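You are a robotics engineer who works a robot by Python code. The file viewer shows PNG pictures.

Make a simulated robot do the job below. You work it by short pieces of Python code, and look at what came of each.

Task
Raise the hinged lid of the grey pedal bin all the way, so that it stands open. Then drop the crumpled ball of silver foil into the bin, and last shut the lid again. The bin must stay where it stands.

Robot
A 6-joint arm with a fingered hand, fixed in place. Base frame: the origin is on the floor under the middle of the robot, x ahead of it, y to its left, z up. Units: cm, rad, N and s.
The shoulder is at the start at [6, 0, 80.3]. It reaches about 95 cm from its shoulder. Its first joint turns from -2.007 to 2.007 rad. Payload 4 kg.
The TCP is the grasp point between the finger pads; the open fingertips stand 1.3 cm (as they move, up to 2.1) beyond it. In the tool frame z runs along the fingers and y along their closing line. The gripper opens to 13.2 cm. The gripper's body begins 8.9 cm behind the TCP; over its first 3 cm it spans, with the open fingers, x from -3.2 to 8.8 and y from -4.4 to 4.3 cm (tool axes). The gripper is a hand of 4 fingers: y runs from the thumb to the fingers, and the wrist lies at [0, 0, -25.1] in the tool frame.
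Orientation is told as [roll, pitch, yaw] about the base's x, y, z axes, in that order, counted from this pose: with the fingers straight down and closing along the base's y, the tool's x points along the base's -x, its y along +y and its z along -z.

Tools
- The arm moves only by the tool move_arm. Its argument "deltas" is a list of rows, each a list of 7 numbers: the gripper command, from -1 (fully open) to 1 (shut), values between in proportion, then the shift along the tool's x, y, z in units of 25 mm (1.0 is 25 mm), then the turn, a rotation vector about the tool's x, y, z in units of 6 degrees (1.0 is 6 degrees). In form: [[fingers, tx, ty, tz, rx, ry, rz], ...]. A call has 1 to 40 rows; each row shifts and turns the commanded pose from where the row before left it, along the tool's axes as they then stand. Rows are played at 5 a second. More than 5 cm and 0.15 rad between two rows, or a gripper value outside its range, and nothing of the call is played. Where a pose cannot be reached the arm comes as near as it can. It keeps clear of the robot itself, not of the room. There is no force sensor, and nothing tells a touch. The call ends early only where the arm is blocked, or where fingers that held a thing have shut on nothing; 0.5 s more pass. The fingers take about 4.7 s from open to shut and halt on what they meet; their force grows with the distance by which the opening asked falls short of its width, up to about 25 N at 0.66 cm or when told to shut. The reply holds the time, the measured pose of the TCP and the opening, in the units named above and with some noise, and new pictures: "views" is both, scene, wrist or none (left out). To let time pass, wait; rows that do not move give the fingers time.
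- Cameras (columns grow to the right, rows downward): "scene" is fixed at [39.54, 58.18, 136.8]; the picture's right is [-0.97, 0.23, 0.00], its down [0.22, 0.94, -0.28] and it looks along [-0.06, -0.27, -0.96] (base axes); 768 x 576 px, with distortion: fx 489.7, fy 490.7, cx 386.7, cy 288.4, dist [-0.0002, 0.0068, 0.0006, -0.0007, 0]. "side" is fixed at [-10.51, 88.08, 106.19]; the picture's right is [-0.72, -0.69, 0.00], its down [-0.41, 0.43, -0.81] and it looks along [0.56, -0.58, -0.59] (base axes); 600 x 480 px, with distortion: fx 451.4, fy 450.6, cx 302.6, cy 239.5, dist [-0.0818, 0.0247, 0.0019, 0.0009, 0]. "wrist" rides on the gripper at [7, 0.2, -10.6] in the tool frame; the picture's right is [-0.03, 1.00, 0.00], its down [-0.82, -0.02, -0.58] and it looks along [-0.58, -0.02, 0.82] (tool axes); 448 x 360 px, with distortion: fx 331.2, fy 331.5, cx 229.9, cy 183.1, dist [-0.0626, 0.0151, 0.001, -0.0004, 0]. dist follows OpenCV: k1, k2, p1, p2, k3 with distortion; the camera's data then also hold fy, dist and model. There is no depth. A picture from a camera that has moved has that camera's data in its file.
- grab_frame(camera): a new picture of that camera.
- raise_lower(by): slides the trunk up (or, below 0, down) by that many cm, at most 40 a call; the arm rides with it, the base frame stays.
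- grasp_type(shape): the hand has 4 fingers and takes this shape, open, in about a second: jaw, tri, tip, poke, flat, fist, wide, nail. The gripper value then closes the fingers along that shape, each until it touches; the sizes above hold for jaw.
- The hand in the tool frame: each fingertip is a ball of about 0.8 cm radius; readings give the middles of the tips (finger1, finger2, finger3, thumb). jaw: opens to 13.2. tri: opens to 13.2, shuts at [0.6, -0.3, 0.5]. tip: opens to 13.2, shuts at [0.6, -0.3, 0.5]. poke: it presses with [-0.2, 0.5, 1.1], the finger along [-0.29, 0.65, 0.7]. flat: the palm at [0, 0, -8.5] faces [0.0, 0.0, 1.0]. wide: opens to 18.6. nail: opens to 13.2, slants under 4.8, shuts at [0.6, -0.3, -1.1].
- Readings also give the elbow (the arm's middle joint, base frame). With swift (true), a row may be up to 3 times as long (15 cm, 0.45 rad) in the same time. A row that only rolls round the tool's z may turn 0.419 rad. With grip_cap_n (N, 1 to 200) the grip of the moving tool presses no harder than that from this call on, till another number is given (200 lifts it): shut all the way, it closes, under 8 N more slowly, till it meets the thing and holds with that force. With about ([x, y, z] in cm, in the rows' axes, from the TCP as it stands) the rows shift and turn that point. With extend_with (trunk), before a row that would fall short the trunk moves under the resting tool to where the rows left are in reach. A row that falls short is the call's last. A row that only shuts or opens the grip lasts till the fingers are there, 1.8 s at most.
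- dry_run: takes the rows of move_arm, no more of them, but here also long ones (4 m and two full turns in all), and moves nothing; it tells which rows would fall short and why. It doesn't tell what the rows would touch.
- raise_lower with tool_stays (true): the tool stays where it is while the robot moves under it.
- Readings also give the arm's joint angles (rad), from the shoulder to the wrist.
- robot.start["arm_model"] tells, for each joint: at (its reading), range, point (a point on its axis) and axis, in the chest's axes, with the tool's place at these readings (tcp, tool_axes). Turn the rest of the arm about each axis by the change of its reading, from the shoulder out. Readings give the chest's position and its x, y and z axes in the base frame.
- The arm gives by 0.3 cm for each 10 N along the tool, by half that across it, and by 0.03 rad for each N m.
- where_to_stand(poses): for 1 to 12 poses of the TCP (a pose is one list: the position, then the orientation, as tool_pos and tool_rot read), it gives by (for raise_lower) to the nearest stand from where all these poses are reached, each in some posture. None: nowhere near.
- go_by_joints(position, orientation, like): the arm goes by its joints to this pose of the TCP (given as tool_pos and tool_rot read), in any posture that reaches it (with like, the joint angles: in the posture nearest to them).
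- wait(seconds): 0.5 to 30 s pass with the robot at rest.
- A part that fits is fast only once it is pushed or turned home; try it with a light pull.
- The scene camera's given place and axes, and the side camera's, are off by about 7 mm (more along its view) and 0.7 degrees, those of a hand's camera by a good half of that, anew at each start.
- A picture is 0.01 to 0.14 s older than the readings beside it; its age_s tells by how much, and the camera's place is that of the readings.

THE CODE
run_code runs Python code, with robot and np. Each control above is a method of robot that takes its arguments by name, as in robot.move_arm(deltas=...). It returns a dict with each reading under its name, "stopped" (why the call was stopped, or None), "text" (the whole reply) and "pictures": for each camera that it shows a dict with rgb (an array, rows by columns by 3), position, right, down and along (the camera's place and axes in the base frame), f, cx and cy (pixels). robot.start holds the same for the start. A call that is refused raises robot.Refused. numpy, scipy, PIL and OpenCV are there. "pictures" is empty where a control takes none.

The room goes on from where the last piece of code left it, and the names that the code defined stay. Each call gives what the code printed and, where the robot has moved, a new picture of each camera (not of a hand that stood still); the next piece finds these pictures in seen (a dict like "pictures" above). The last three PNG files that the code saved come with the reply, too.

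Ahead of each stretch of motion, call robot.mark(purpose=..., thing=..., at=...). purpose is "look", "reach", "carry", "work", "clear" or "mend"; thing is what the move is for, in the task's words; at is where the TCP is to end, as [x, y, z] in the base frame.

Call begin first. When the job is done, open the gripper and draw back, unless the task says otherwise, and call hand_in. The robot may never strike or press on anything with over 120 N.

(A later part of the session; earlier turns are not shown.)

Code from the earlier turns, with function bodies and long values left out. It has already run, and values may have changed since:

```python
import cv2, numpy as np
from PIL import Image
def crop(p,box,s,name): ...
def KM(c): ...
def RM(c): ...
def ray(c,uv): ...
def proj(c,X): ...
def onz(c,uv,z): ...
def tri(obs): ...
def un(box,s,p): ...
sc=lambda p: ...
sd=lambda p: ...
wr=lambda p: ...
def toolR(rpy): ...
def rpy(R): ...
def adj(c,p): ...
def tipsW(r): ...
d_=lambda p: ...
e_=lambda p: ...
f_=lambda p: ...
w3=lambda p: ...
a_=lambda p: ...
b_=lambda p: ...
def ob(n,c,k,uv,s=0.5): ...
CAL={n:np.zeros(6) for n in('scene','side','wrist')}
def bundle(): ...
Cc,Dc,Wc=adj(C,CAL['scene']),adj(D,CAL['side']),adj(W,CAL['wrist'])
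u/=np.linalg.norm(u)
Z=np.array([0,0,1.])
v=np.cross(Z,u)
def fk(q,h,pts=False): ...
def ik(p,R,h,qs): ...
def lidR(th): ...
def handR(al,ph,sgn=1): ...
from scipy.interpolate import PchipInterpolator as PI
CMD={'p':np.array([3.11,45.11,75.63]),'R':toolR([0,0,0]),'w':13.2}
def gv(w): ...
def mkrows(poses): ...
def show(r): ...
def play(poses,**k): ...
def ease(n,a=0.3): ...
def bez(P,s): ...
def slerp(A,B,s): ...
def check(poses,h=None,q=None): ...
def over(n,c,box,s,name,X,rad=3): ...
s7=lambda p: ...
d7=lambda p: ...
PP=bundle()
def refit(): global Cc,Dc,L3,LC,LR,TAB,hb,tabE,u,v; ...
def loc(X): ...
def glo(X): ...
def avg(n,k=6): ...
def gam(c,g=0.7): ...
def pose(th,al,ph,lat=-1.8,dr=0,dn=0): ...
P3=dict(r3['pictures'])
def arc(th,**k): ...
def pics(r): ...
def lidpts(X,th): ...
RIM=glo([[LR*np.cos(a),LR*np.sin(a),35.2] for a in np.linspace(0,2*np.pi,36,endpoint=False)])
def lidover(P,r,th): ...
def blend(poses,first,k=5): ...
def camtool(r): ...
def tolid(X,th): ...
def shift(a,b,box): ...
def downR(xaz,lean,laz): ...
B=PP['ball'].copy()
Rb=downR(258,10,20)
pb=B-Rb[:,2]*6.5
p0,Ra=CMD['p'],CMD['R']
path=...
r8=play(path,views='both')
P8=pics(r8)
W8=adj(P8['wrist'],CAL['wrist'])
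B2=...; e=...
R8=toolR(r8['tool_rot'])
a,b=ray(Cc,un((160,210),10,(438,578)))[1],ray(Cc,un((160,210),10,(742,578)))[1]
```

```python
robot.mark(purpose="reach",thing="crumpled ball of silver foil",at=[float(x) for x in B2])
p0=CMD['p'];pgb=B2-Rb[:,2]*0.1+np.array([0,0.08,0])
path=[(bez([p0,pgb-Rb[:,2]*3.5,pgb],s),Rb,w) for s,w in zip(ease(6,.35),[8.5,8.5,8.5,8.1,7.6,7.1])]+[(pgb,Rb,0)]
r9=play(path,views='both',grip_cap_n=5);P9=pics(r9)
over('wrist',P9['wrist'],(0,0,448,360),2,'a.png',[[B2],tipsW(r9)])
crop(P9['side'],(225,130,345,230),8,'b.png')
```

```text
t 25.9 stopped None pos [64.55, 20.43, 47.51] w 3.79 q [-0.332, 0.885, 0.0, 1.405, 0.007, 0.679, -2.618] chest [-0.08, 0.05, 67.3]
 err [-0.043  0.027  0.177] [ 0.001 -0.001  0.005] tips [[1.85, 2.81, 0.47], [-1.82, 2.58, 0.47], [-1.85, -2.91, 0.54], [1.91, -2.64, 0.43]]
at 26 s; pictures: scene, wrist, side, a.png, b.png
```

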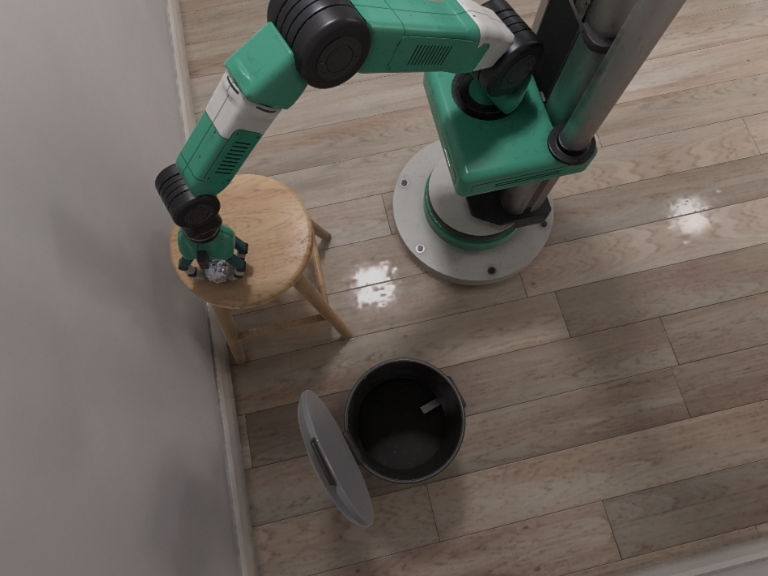

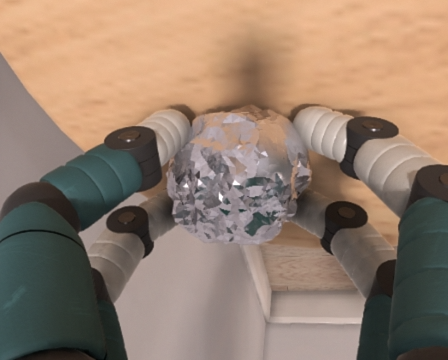

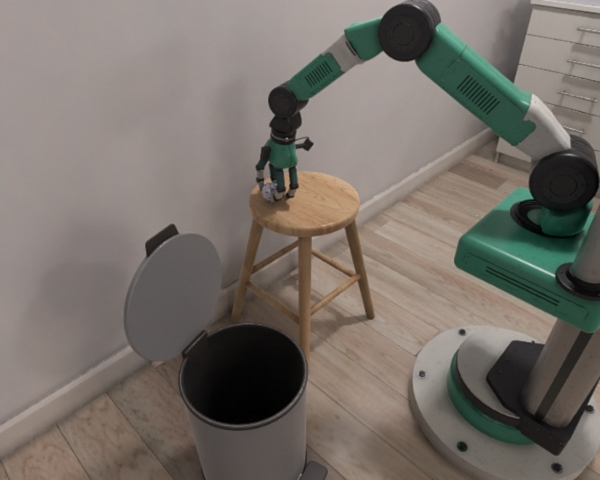

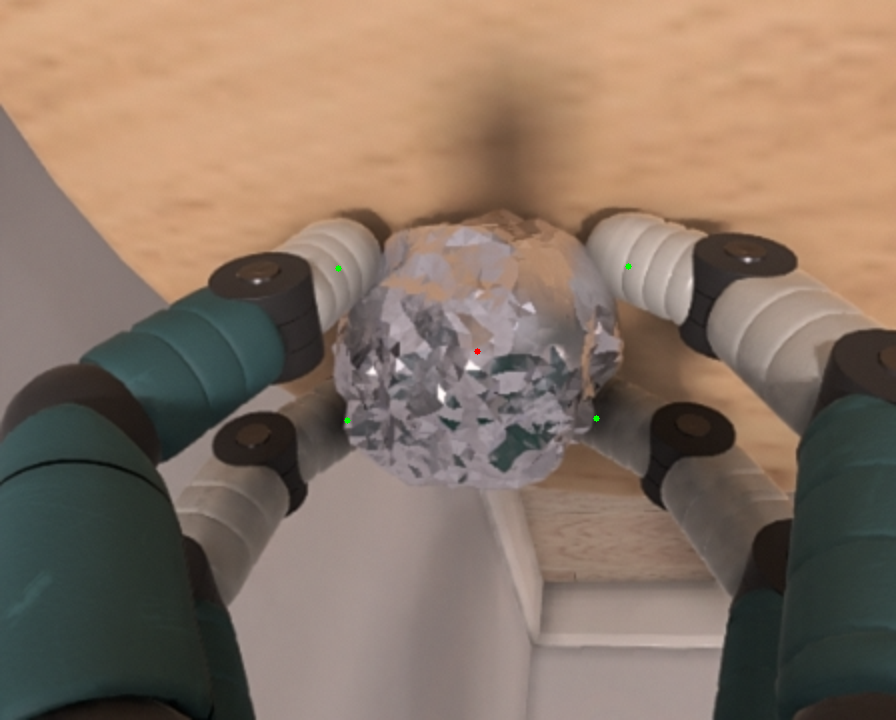

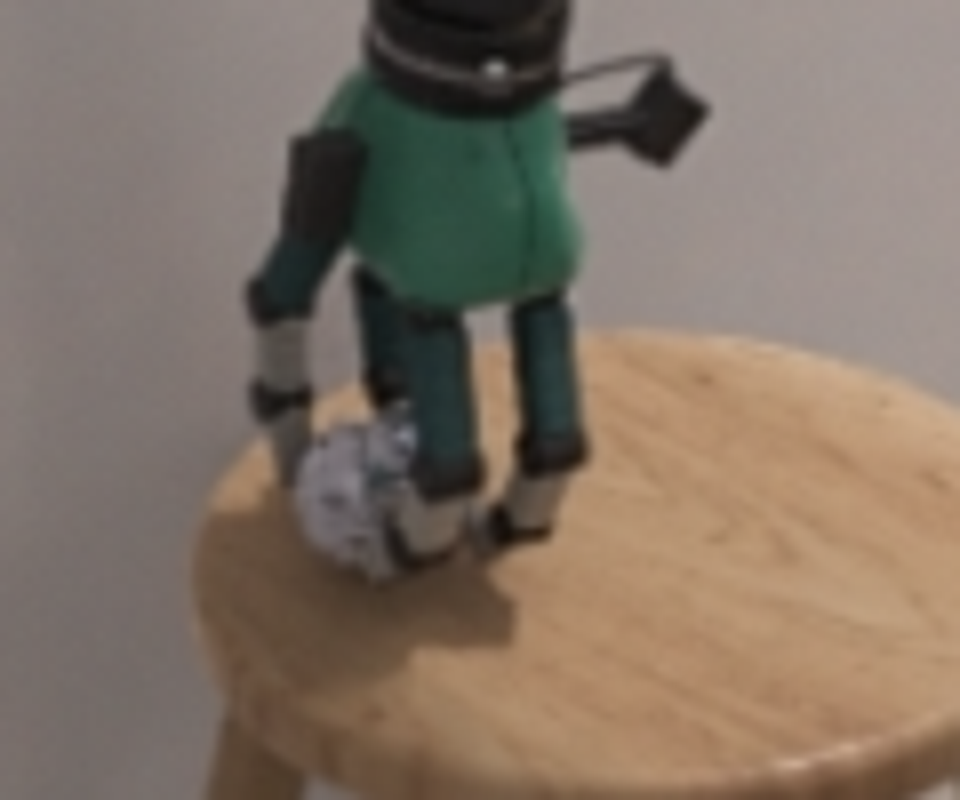

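```python
pd=glo([-1.0,-0.5,37.0]);Rd=downR(283,14,58)
p0,Ra=CMD['p'],CMD['R']
path=[(bez([p0,p0+[-1.5,0,12],np.array([38,33,58.]),pd+[-2.5,-4,14],pd],s),slerp(Ra,Rd,s),0) for s in ease(24,.3)]
LID=lidpts(RIM,96)
print('min dist of hand axis to lid',min(np.linalg.norm(LID-(p-R[:,2]*t),axis=1).min() for p,R,w in path for t in(0,5,10,15,20,25)))
print(np.array([p for p,_,_ in path]))
d=robot.dry_run(deltas=mkrows(path))['text'];print(d)
assert 'every row is in reach' in d and min(np.linalg.norm(LID-(p-R[:,2]*t),axis=1).min() for p,R,w in path for t in(0,5,10,15,20,25))>10
robot.mark(purpose="carry",thing="crumpled ball of silver foil",at=[float(x) for x in pd])
r10=play(path,views='both')
```

```text
min dist of hand axis to lid 13.586647469536492
[[64.566 20.405 47.53 ]
 [64.456 20.424 48.105]
 [64.182 20.507 49.009]
 [63.625 20.726 50.166]
 [62.642 21.18  51.471]
 [61.097 21.984 52.8  ]
 [58.887 23.263 54.012]
 [56.093 25.057 54.927]
 [53.083 27.2   55.419]
 [49.994 29.638 55.515]
 [46.947 32.312 55.237]
 [44.048 35.16  54.604]
 [41.387 38.115 53.635]
 [39.04  41.107 52.344]
 [37.064 44.058 50.744]
 [35.504 46.89  48.842]
 [34.389 49.518 46.646]
 [33.773 51.643 44.414]
 [33.543 53.204 42.342]
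 [33.547 54.289 40.52 ]
 [33.666 54.996 39.025]
 [33.81  55.421 37.914]
 [33.92  55.641 37.231]
 [33.961 55.709 37.   ]]
every row is in reach
fingertips at the last pose, as now bent (base frame): [[31.8, 53.4, 35.8], [31.0, 56.9, 36.4], [36.3, 58.1, 37.4], [37.0, 54.5, 36.7]]
t 31.2 stopped None pos [33.79, 55.55, 36.95] w 3.76 q [-1.115, 1.045, 0.0, 1.471, -0.066, 0.382, -2.208] chest [-0.08, 0.05, 67.31]
 err [-0.171 -0.159 -0.05 ] [ 0.     0.001 -0.003] tips [[1.73, 2.67, 0.54], [-1.8, 2.46, 0.46], [-1.85, -2.91, 0.54], [1.84, -2.48, 0.52]]
at 31 s; pictures: scene, wrist, side
```

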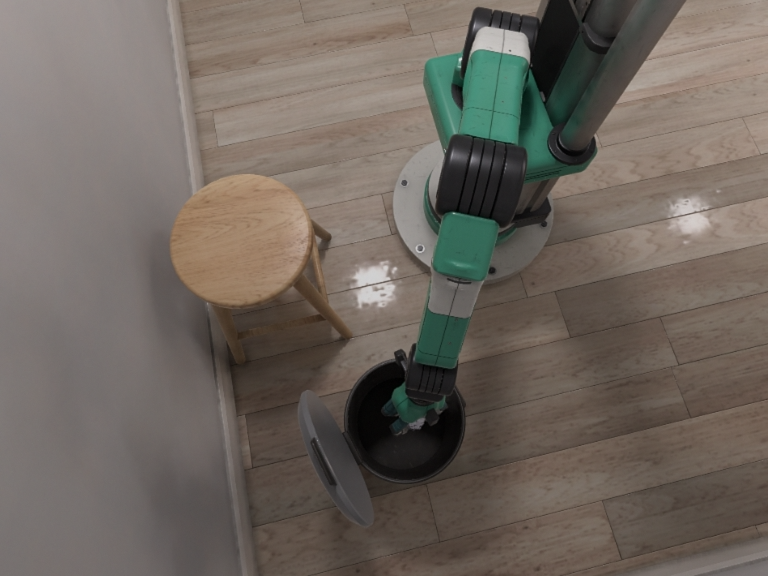

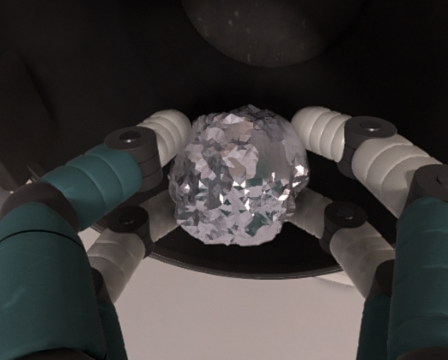

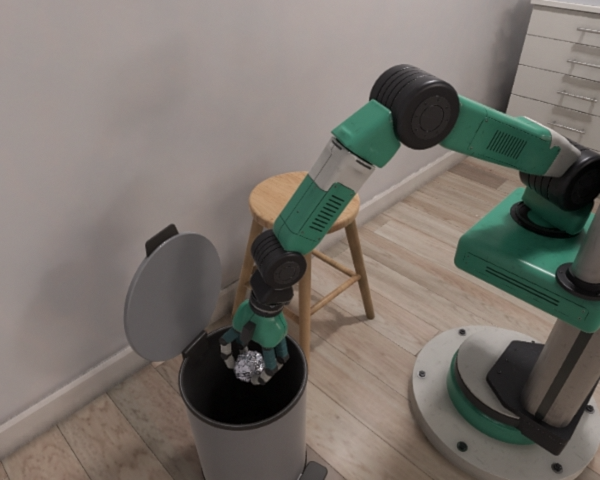

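```python
robot.mark(purpose="clear",thing="crumpled ball of silver foil",at=[float(x) for x in pd])
r11=play([(pd,Rd,7.0)],views='both')
```

```text
t 32.4 stopped None pos [33.79, 55.55, 36.97] w 6.94 q [-1.117, 1.045, 0.0, 1.473, -0.066, 0.382, -2.208] chest [-0.08, 0.05, 67.31]
 err [-0.171 -0.159 -0.03 ] [ 0.     0.001 -0.003] tips [[1.79, 4.32, 0.56], [-1.86, 4.34, 0.44], [-1.77, -4.29, 0.52], [1.94, -4.24, 0.48]]
at 32 s; pictures: scene, wrist, side
```

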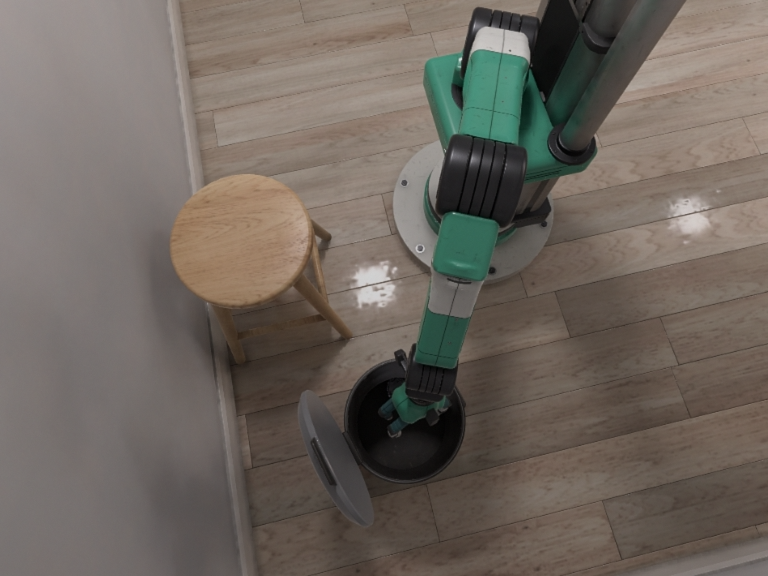

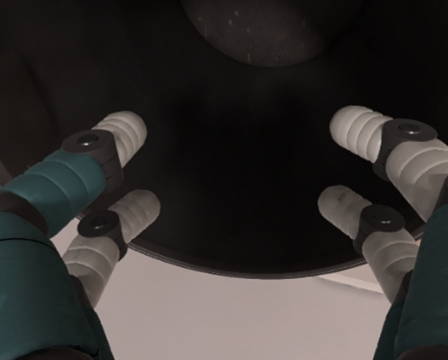

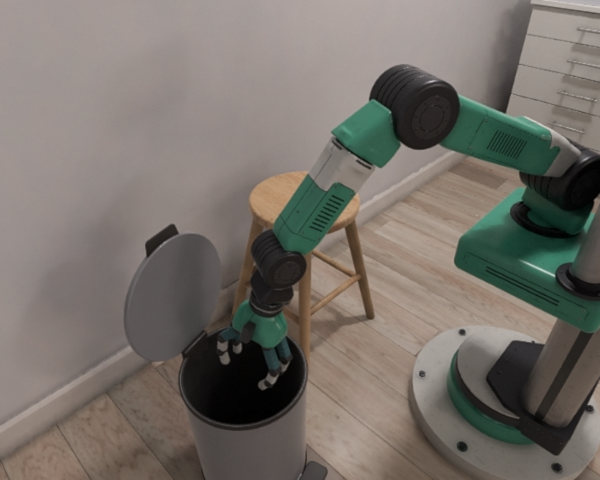

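```python
print('lid shift',shift(P8['side'],seen['side'],(120,215,215,300)))
TH2=[0,30,60,75,88,96];fa2=PI(TH2,[2,27,53,65.5,75,80]);fp2=PI(TH2,[0,0,0,4,15,24])
def arc2(th,**k): return pose(th,float(fa2(th)),float(fp2(th)),**k)
pt,Rt=arc2(96,dr=0.15,lat=-2.1)
DISC=[[r*np.cos(a),r*np.sin(a)-.4,z] for r,z in[(12.4,35.1),(12.4,36),(11.5,35.1),(10,35.1),(8,35.1),(6,35.1),(3,35.1),(10.5,37.6),(6,38.6)] for a in np.linspace(0,2*np.pi,90)]
DISC+=[[a,b,35.4] for a in np.arange(-14.3,-12,.4) for b in np.arange(-4.3,3.5,.4)]
LIDP=lidpts(glo(DISC),96)
def handS(w):
    y=w/2+.8;o=[]
    for x in(1.8,-1.8):
        for s in(1,-1): o+=[[x,s*y,.5,.85],[x,s*(y+1.3),-1.2,1.1],[x,s*(y+2.3),-4,1.3],[x,s*3.5,-9,1.8]]
    return np.array(o+[[7.5,0,-11,2.2],[-4.3,0,-11,1.8],[0,0,-13,4.5],[0,0,-20,4.5],[0,0,-25,6]])
def clr(P,PTS):
    p,R,w=P;Sx=handS(w);X=p+Sx[:,:3]@R.T;return (np.linalg.norm(X[:,None]-PTS[None],axis=2).min(1)-Sx[:,3]).min()
def bezlen(P,ss):
    t=np.linspace(0,1,400);X=np.array([bez(P,a) for a in t]);L=np.r_[0,np.cumsum(np.linalg.norm(np.diff(X,axis=0),axis=1))]
    return [bez(P,np.interp(s*L[-1],L,t)) for s in ss]
p0,Ra=CMD['p'],CMD['R']
n=22;t=(np.arange(n)+.5)/n;vv=np.minimum(1,np.minimum(t/.2,(1-t)/.6+.04));ss=np.cumsum(vv)/vv.sum()
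PB=[p0,p0+Z*18,pt-u*10-v*2+Z*6,pt-Rt[:,2]*7.5+u*1.2,pt]
path=[(p,slerp(Ra,Rt,min(1,s/.93)),w) for p,s,w in zip(bezlen(PB,ss),ss,np.r_[np.linspace(6.7,4.5,7),[4.5]*12,4.0,3.5,3.0])]
for P in path: print(loc(P[0]),round(P[2],1),round(clr(P,LIDP),2))
check(path[-8:]);print(robot.dry_run(deltas=mkrows(path))['text'])
```

```text
lid shift (array([ 0.134, -0.044], dtype=float32), 0.974)
[-0.999 -0.5   37.328] 6.7 7.13
[-0.987 -0.504 38.312] 6.3 7.39
[-0.936 -0.522 39.951] 6.0 7.71
[-0.792 -0.568 42.241] 5.6 7.94
[-0.487 -0.662 45.109] 5.2 8.08
[-0.03  -0.795 47.956] 4.9 8.12
[ 0.595 -0.966 50.768] 4.5 7.91
[ 1.407 -1.172 53.529] 4.5 7.35
[ 2.431 -1.41  56.216] 4.5 6.6
[ 3.684 -1.67  58.76 ] 4.5 5.91
[ 5.089 -1.923 60.966] 4.5 5.12
[ 6.627 -2.15  62.807] 4.5 4.11
[ 8.272 -2.329 64.241] 4.5 3.6
[ 9.983 -2.43  65.211] 4.5 2.86
[11.678 -2.411 65.635] 4.5 2.54
[13.179 -2.229 65.444] 4.5 2.44
[14.245 -1.904 64.761] 4.5 2.32
[14.834 -1.532 63.916] 4.5 2.21
[15.104 -1.197 63.149] 4.5 2.14
[15.207 -0.932 62.552] 4.0 1.75
[15.235 -0.751 62.148] 3.5 1.36
[15.238 -0.659 61.943] 3.0 1.05
[46.679 57.333 65.635] uv [11.678 -2.411] 4.5 [-0.872  0.824  0.     0.956  0.273  1.011 -2.681] 0.0
[48.073 57.918 65.444] uv [13.179 -2.229] 4.5 [-0.857  0.874  0.     0.862  0.283  1.053 -2.691] 0.0
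[49.01  58.522 64.761] uv [14.245 -1.904] 4.5 [-0.849  0.919  0.     0.795  0.292  1.073 -2.699] 0.0
[49.475 59.04  63.916] uv [14.834 -1.532] 4.5 [-0.848  0.952  0.     0.755  0.295  1.079 -2.7  ] 0.0
[49.643 59.437 63.149] uv [15.104 -1.197] 4.5 [-0.85   0.973  0.     0.735  0.294  1.077 -2.699] 0.0
[49.67  59.719 62.552] uv [15.207 -0.932] 4.0 [-0.853  0.986  0.     0.728  0.294  1.071 -2.698] 0.0
[49.648 59.901 62.148] uv [15.235 -0.751] 3.5 [-0.855  0.992  0.     0.727  0.294  1.065 -2.697] 0.0
[49.625 59.991 61.943] uv [15.238 -0.659] 3.0 [-0.856  0.996  0.     0.727  0.294  1.062 -2.697] 0.0
every row is in reach
fingertips at the last pose, as now bent (base frame): [[46.1, 57.4, 60.1], [45.0, 60.5, 61.5], [53.1, 62.8, 63.0], [54.3, 59.7, 61.5]]
at 32 s; pictures: scene, wrist, side
```

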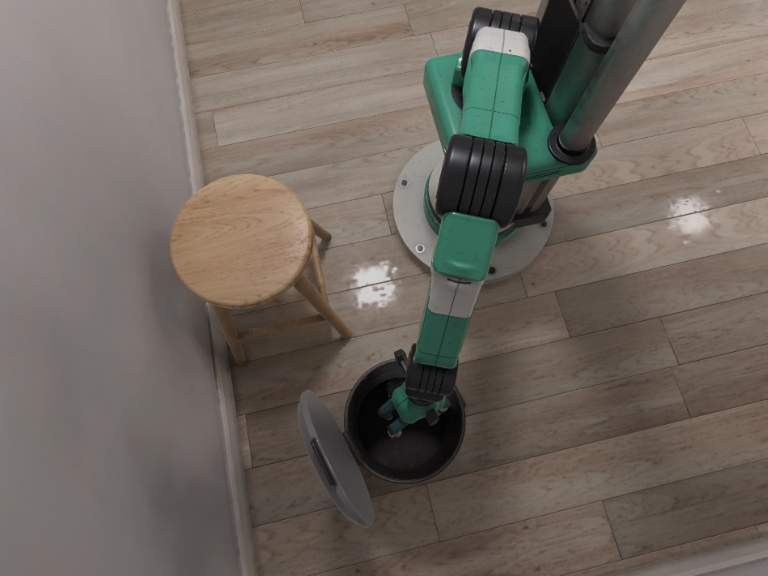

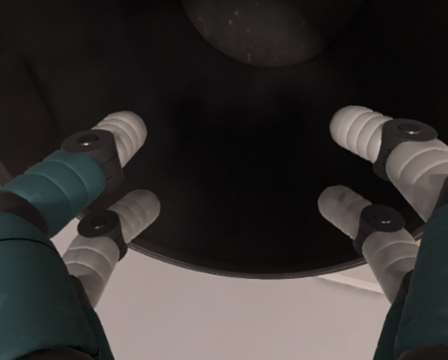

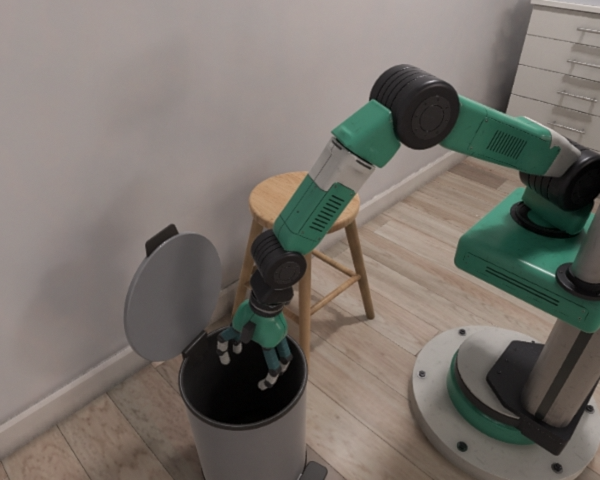

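```python
robot.mark(purpose="reach",thing="hinged lid of the grey pedal bin",at=[float(x) for x in pt])
ws=np.r_[np.linspace(6.7,4.5,7),[4.5]*10,4.1,3.6,3.1,2.6,2.1]
path=[(p,R,w) for (p,R,_),w in zip(path,ws)]
r12=play(path,views='both',grip_cap_n=8);P12=pics(r12);lidover(P12,r12,96)
crop(gam(avg('scene'),.6),(335,350,475,490),7,'b.png')
```

```text
t 37.3 stopped None pos [49.64, 59.83, 62.0] w 2.32 q [-0.855, 0.991, 0.0, 0.73, 0.291, 1.061, -2.695] chest [-0.08, 0.05, 67.31]
 err [ 0.015 -0.161  0.057] [ 0.001 -0.002 -0.002] tips [[1.82, 1.44, 0.39], [-1.9, 1.64, 0.49], [-1.82, -1.76, 0.45], [1.96, -1.71, 0.41]]
at 37 s; pictures: scene, wrist, side, a.png, c.png, b.png
```

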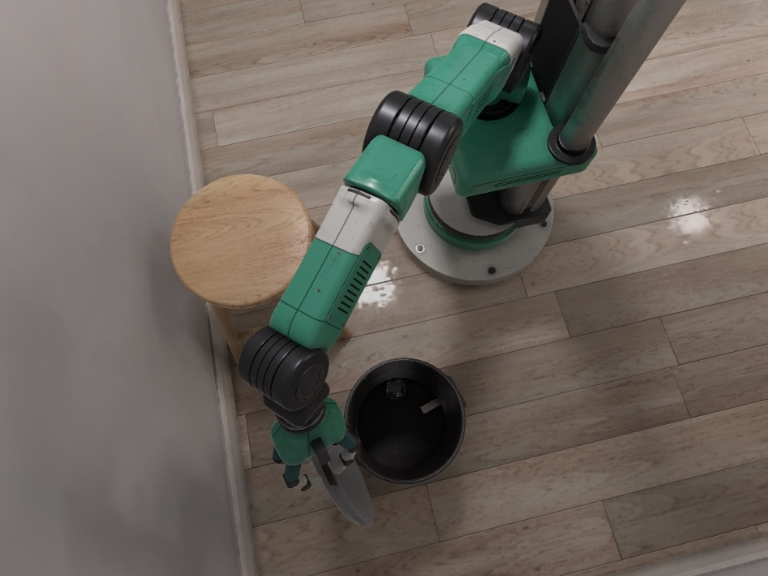

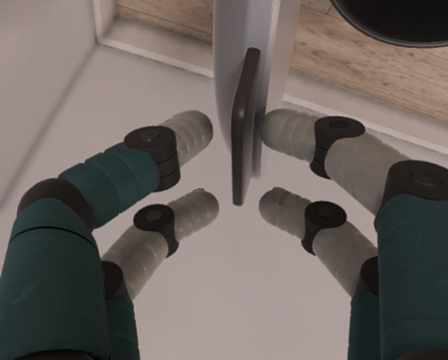

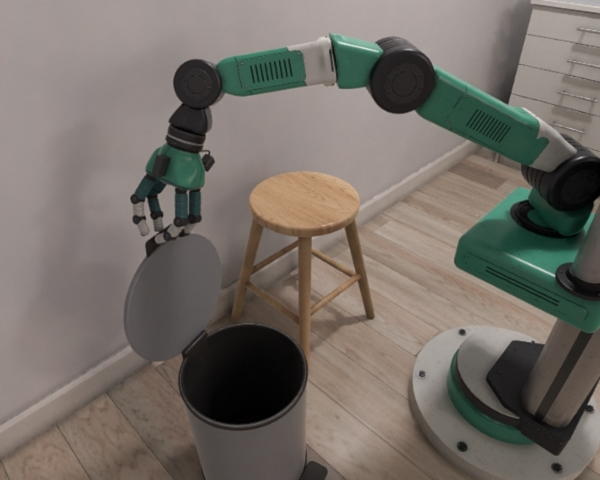

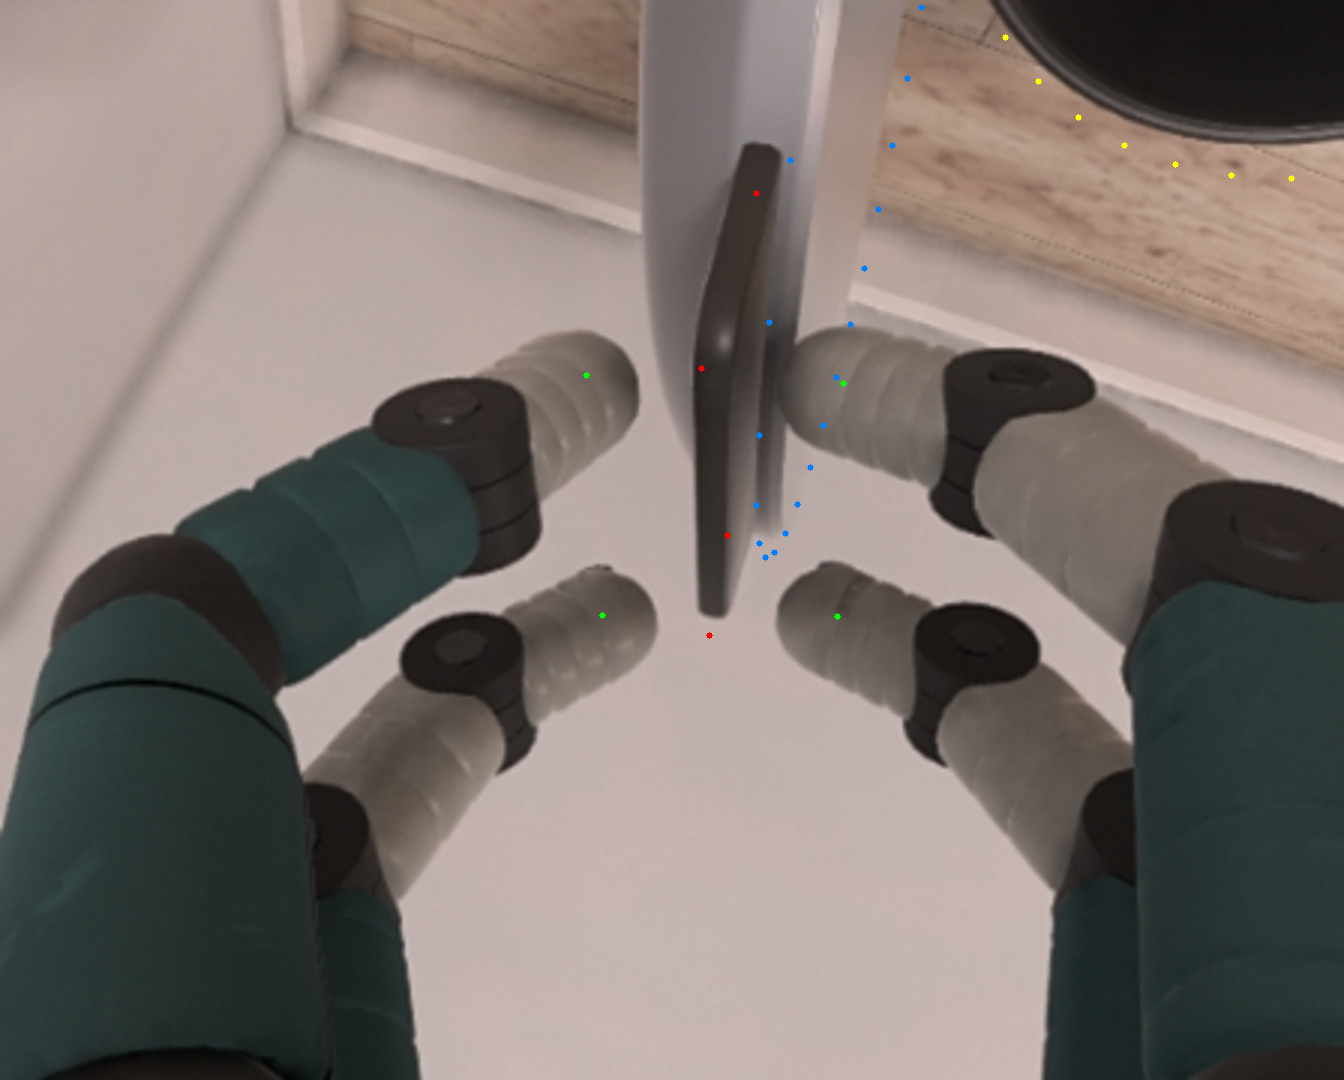

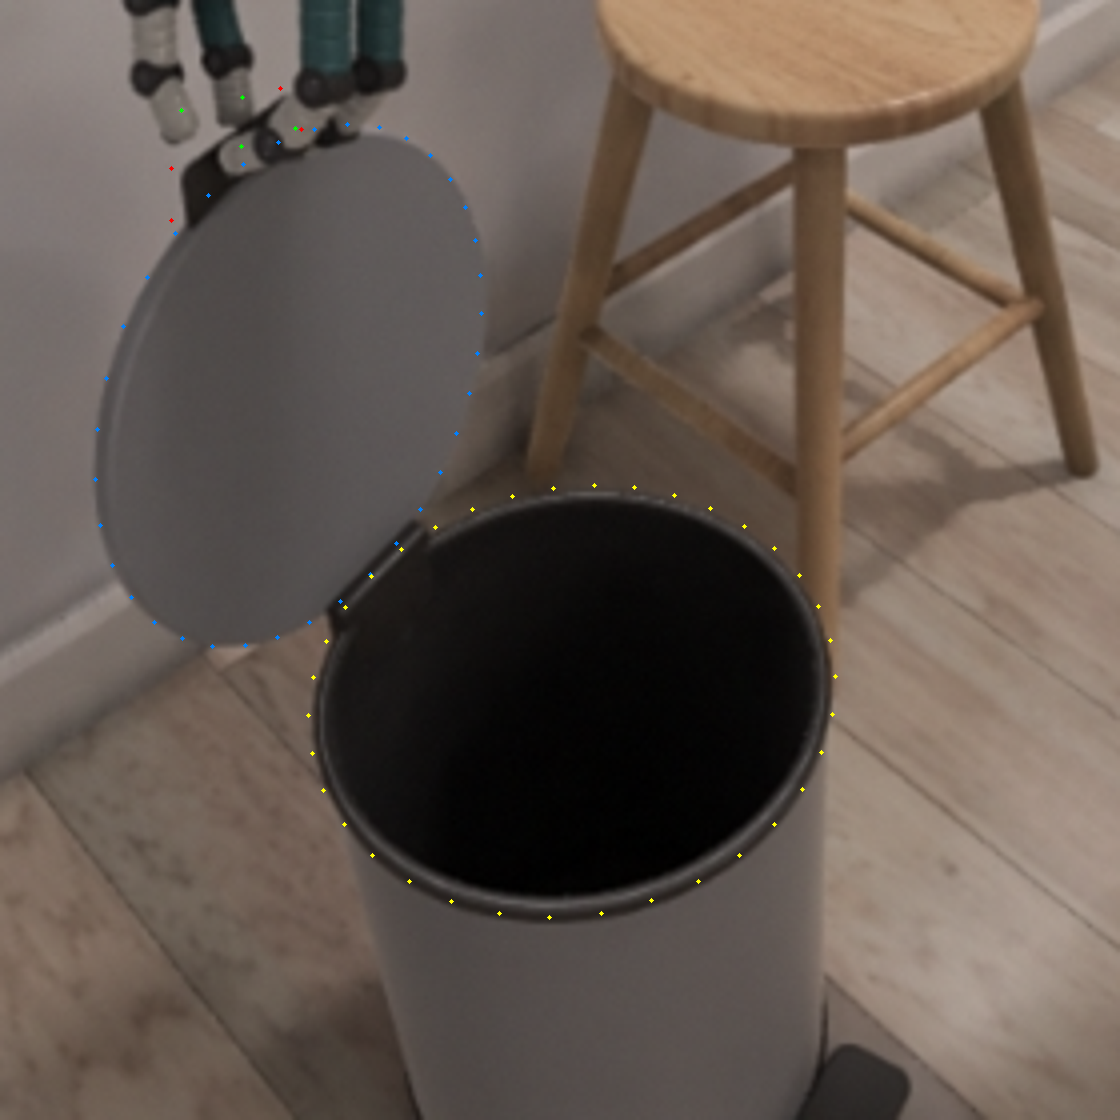

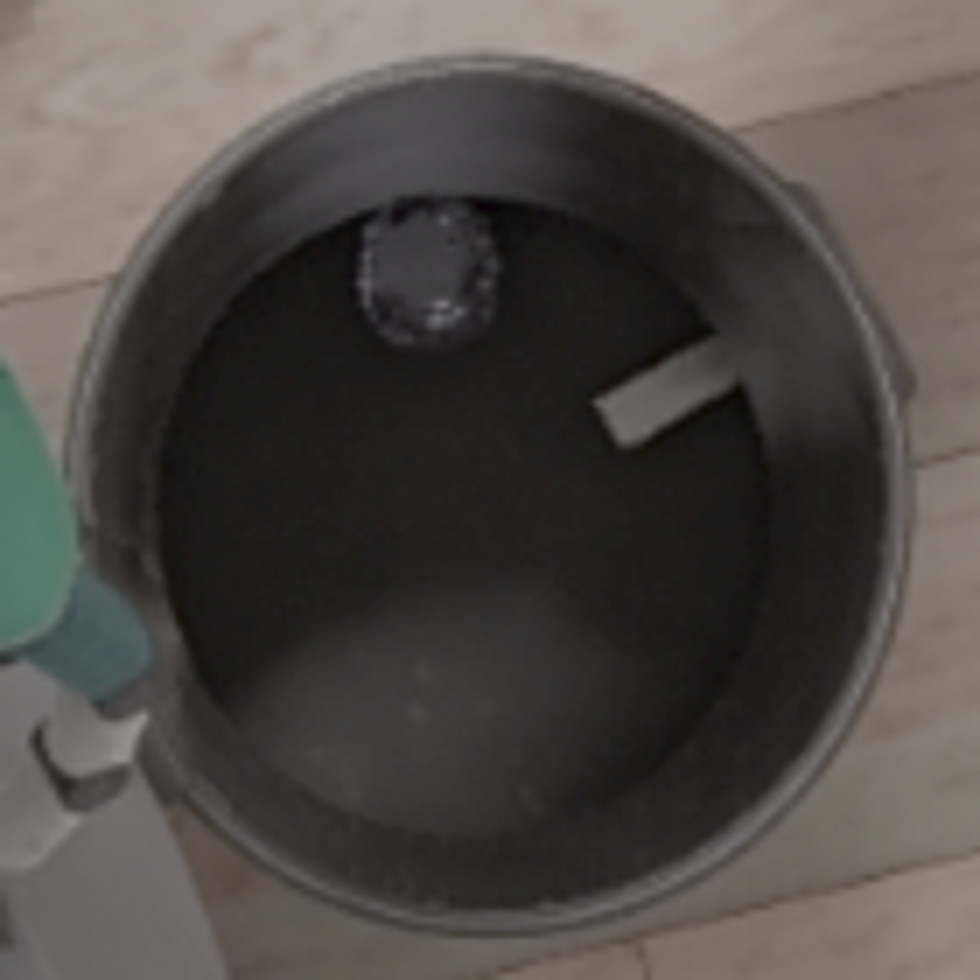

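```python
pe,Re=pose(-0.9,2,0,dr=.1,lat=-2.1)
robot.mark(purpose="work",thing="hinged lid of the grey pedal bin",at=[float(x) for x in pe])
path=[arc2(96-31*s,dr=0.15,lat=-2.1)+(w,) for s,w in zip(ease(12,.35),[1.6]+[1.25]*11)]
print(robot.dry_run(deltas=mkrows(path))['text'])
r13=play(path,views='both');P13=pics(r13);lidover(P13,r13,64)
print('rim shift px',shift(P12['side'],P13['side'],(235,345,315,430)))
```

```text
every row is in reach
fingertips at the last pose, as now bent (base frame): [[35.8, 54.5, 58.0], [34.8, 57.9, 58.0], [37.4, 58.7, 59.8], [38.5, 55.1, 59.8]]
t 40.1 stopped None pos [36.42, 56.5, 59.22] w 1.24 q [-1.251, 0.719, 0.0, 1.452, -0.707, 0.749, -1.695] chest [-0.08, 0.05, 67.31]
 err [ 0.075 -0.088  0.103] [0.    0.002 0.002] tips [[1.84, 1.41, 0.52], [-1.72, 1.34, 0.51], [-1.8, -1.55, 0.5], [1.9, -1.36, 0.49]]
rim shift px (array([-0.581,  0.159], dtype=float32), 0.996)
at 40 s; pictures: scene, wrist, side, a.png, b.png, c.png
```

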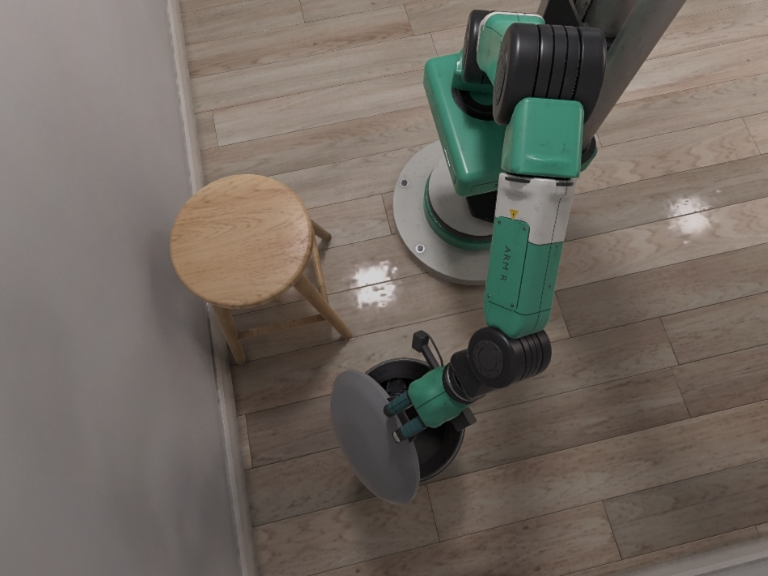

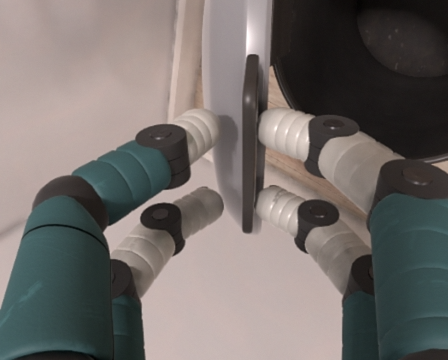

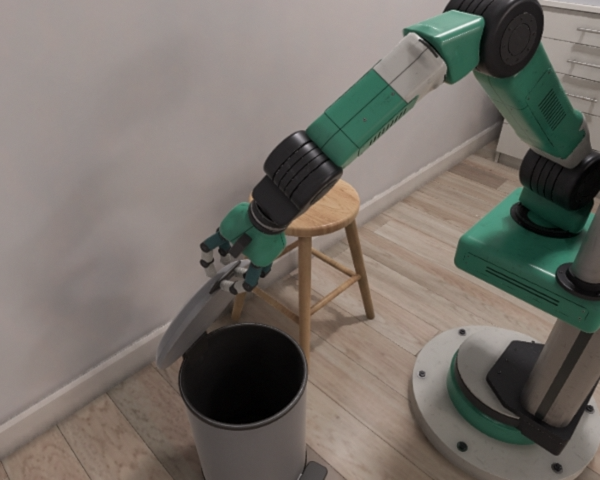

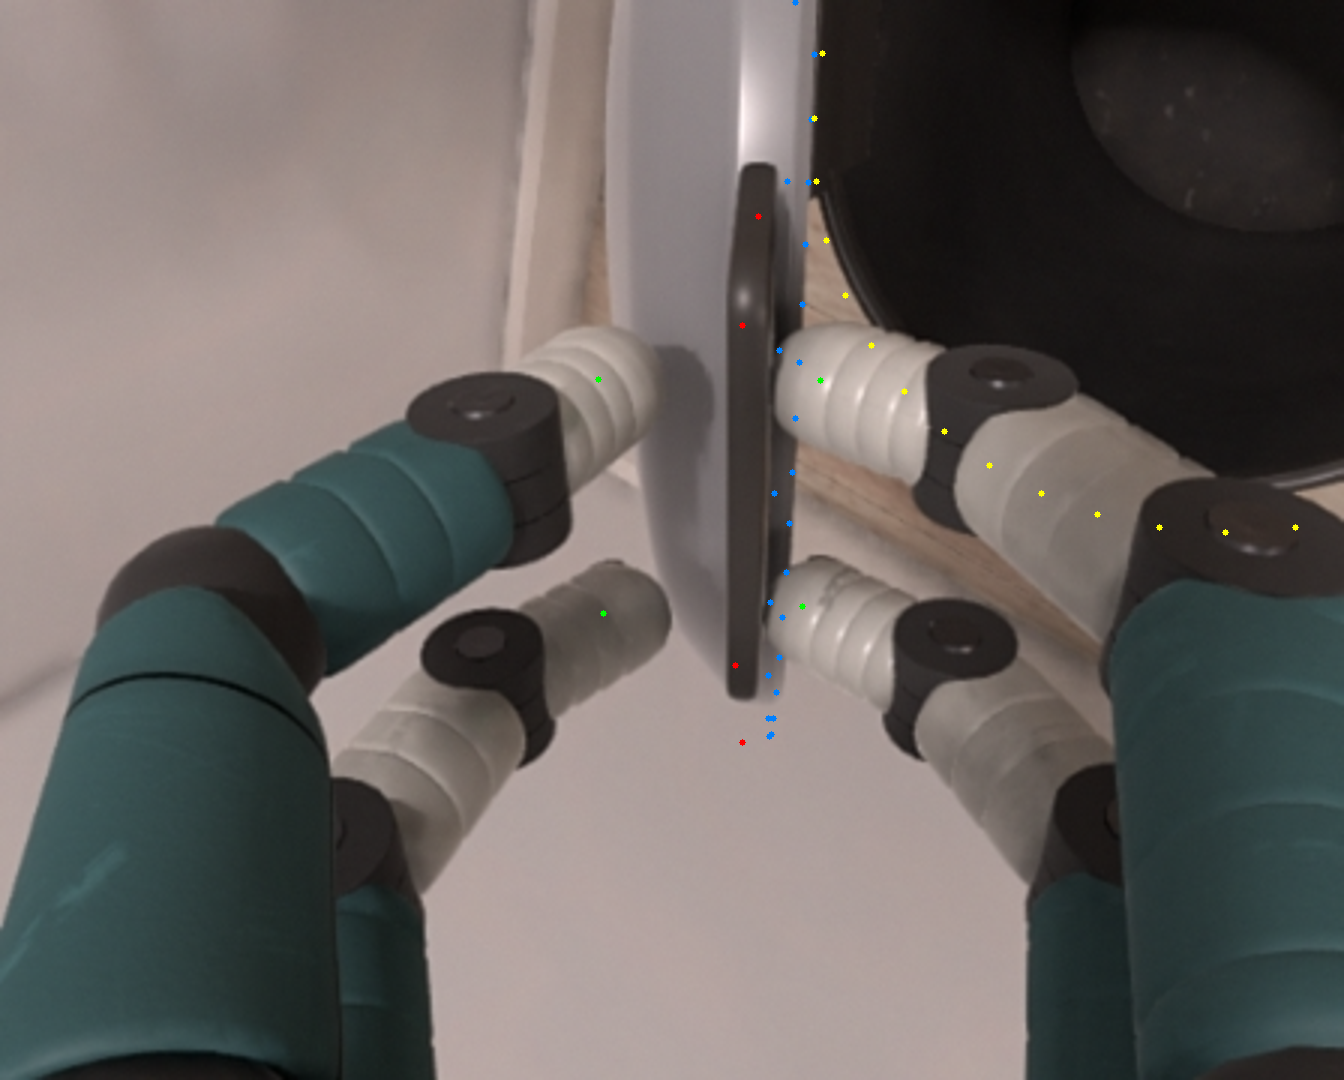

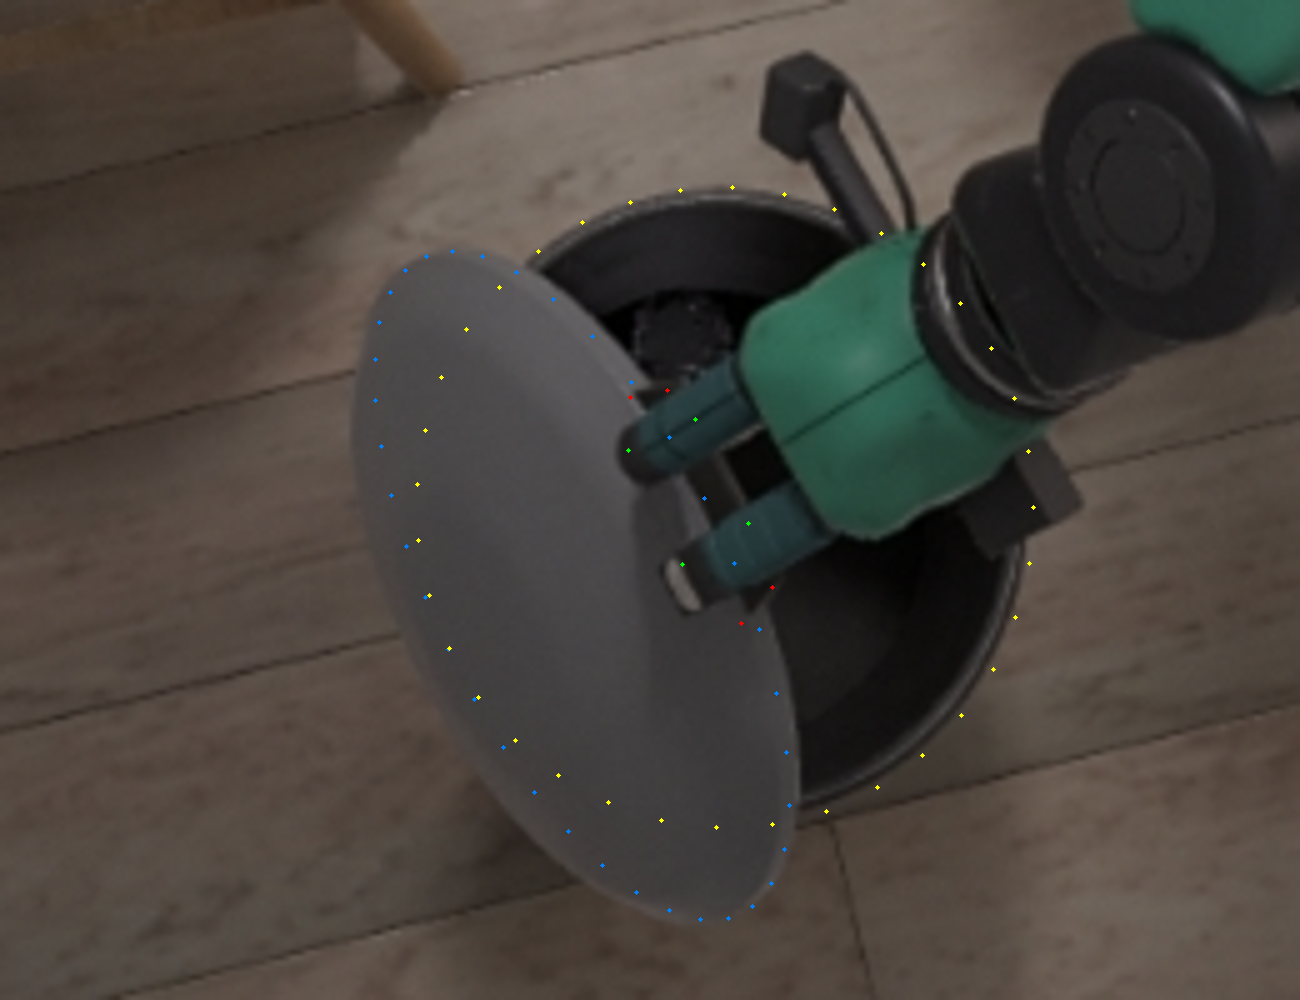

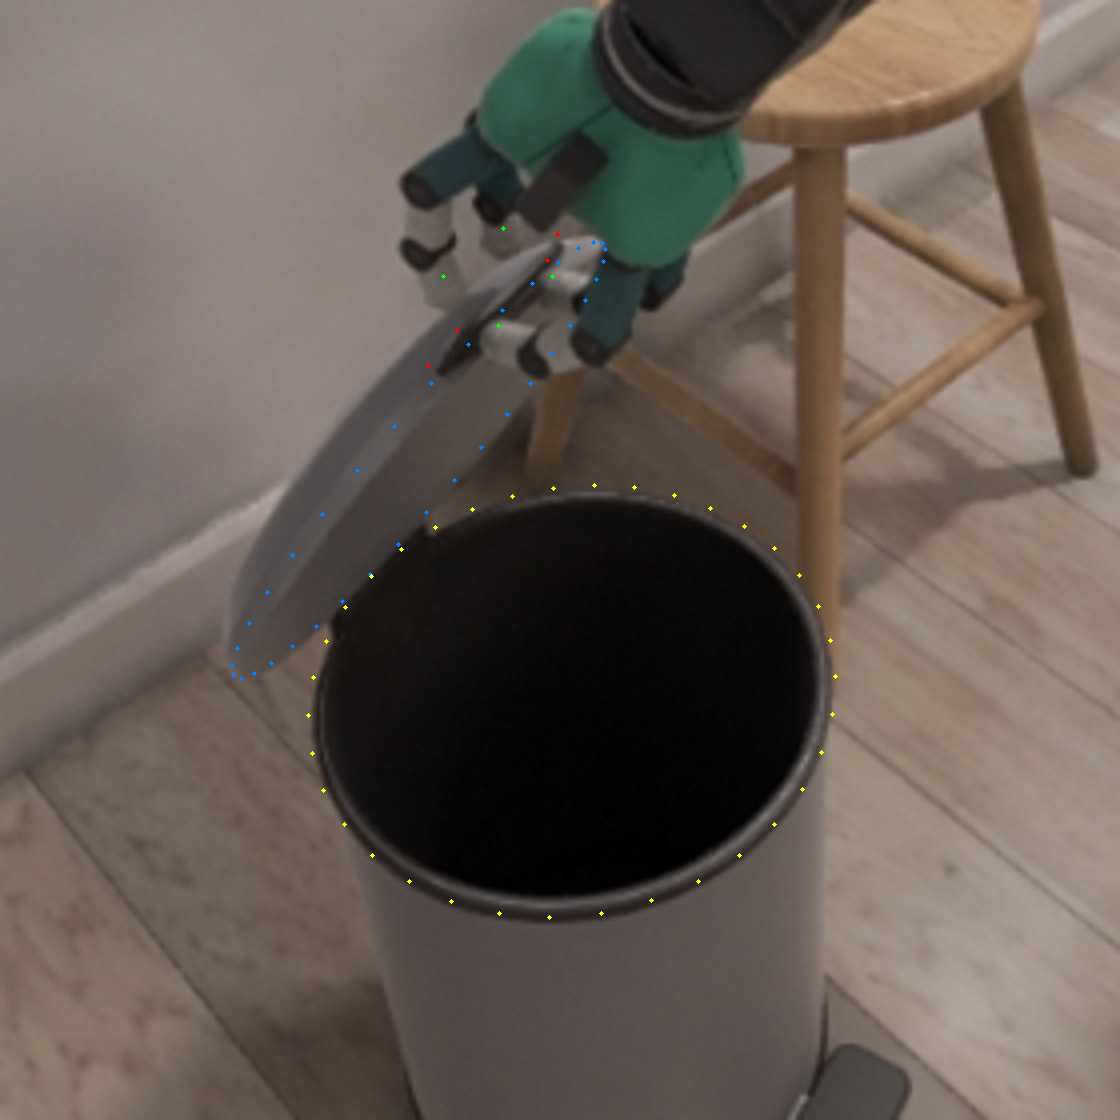

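```python
n=20;t=(np.arange(n)+.5)/n;vv=np.minimum(1,np.minimum(t/.18,(1-t)/.4+.03));ss=np.cumsum(vv)/vv.sum()
path=[arc2(65-65.8*s,dr=0.15-0.1*s,lat=-2.1)+(1.25,) for s in ss]
d=robot.dry_run(deltas=mkrows(path))['text'];print(d);assert 'every row is in reach' in d
r14=play(path,views='both');P14=pics(r14)
Image.fromarray(np.hstack([gam(P3['wrist'])[:260,150:330],gam(P14['wrist'])[:260,150:330]])).resize((1440,1040),Image.BICUBIC).save('a.png')
```

```text
every row is in reach
fingertips at the last pose, as now bent (base frame): [[22.3, 50.7, 33.8], [21.3, 54.1, 33.8], [21.4, 54.1, 36.7], [22.4, 50.6, 36.6]]
t 44.6 stopped None pos [21.36, 52.27, 35.2] w 1.29 q [-1.761, 1.525, 0.0, 1.497, -1.649, 1.531, -0.117] chest [-0.08, 0.05, 67.31]
 err [-0.038 -0.081  0.05 ] [-0.002  0.004 -0.003] tips [[1.78, 1.46, 0.47], [-1.72, 1.34, 0.51], [-1.8, -1.55, 0.5], [1.9, -1.36, 0.49]]
at 45 s; pictures: scene, wrist, side, a.png
```

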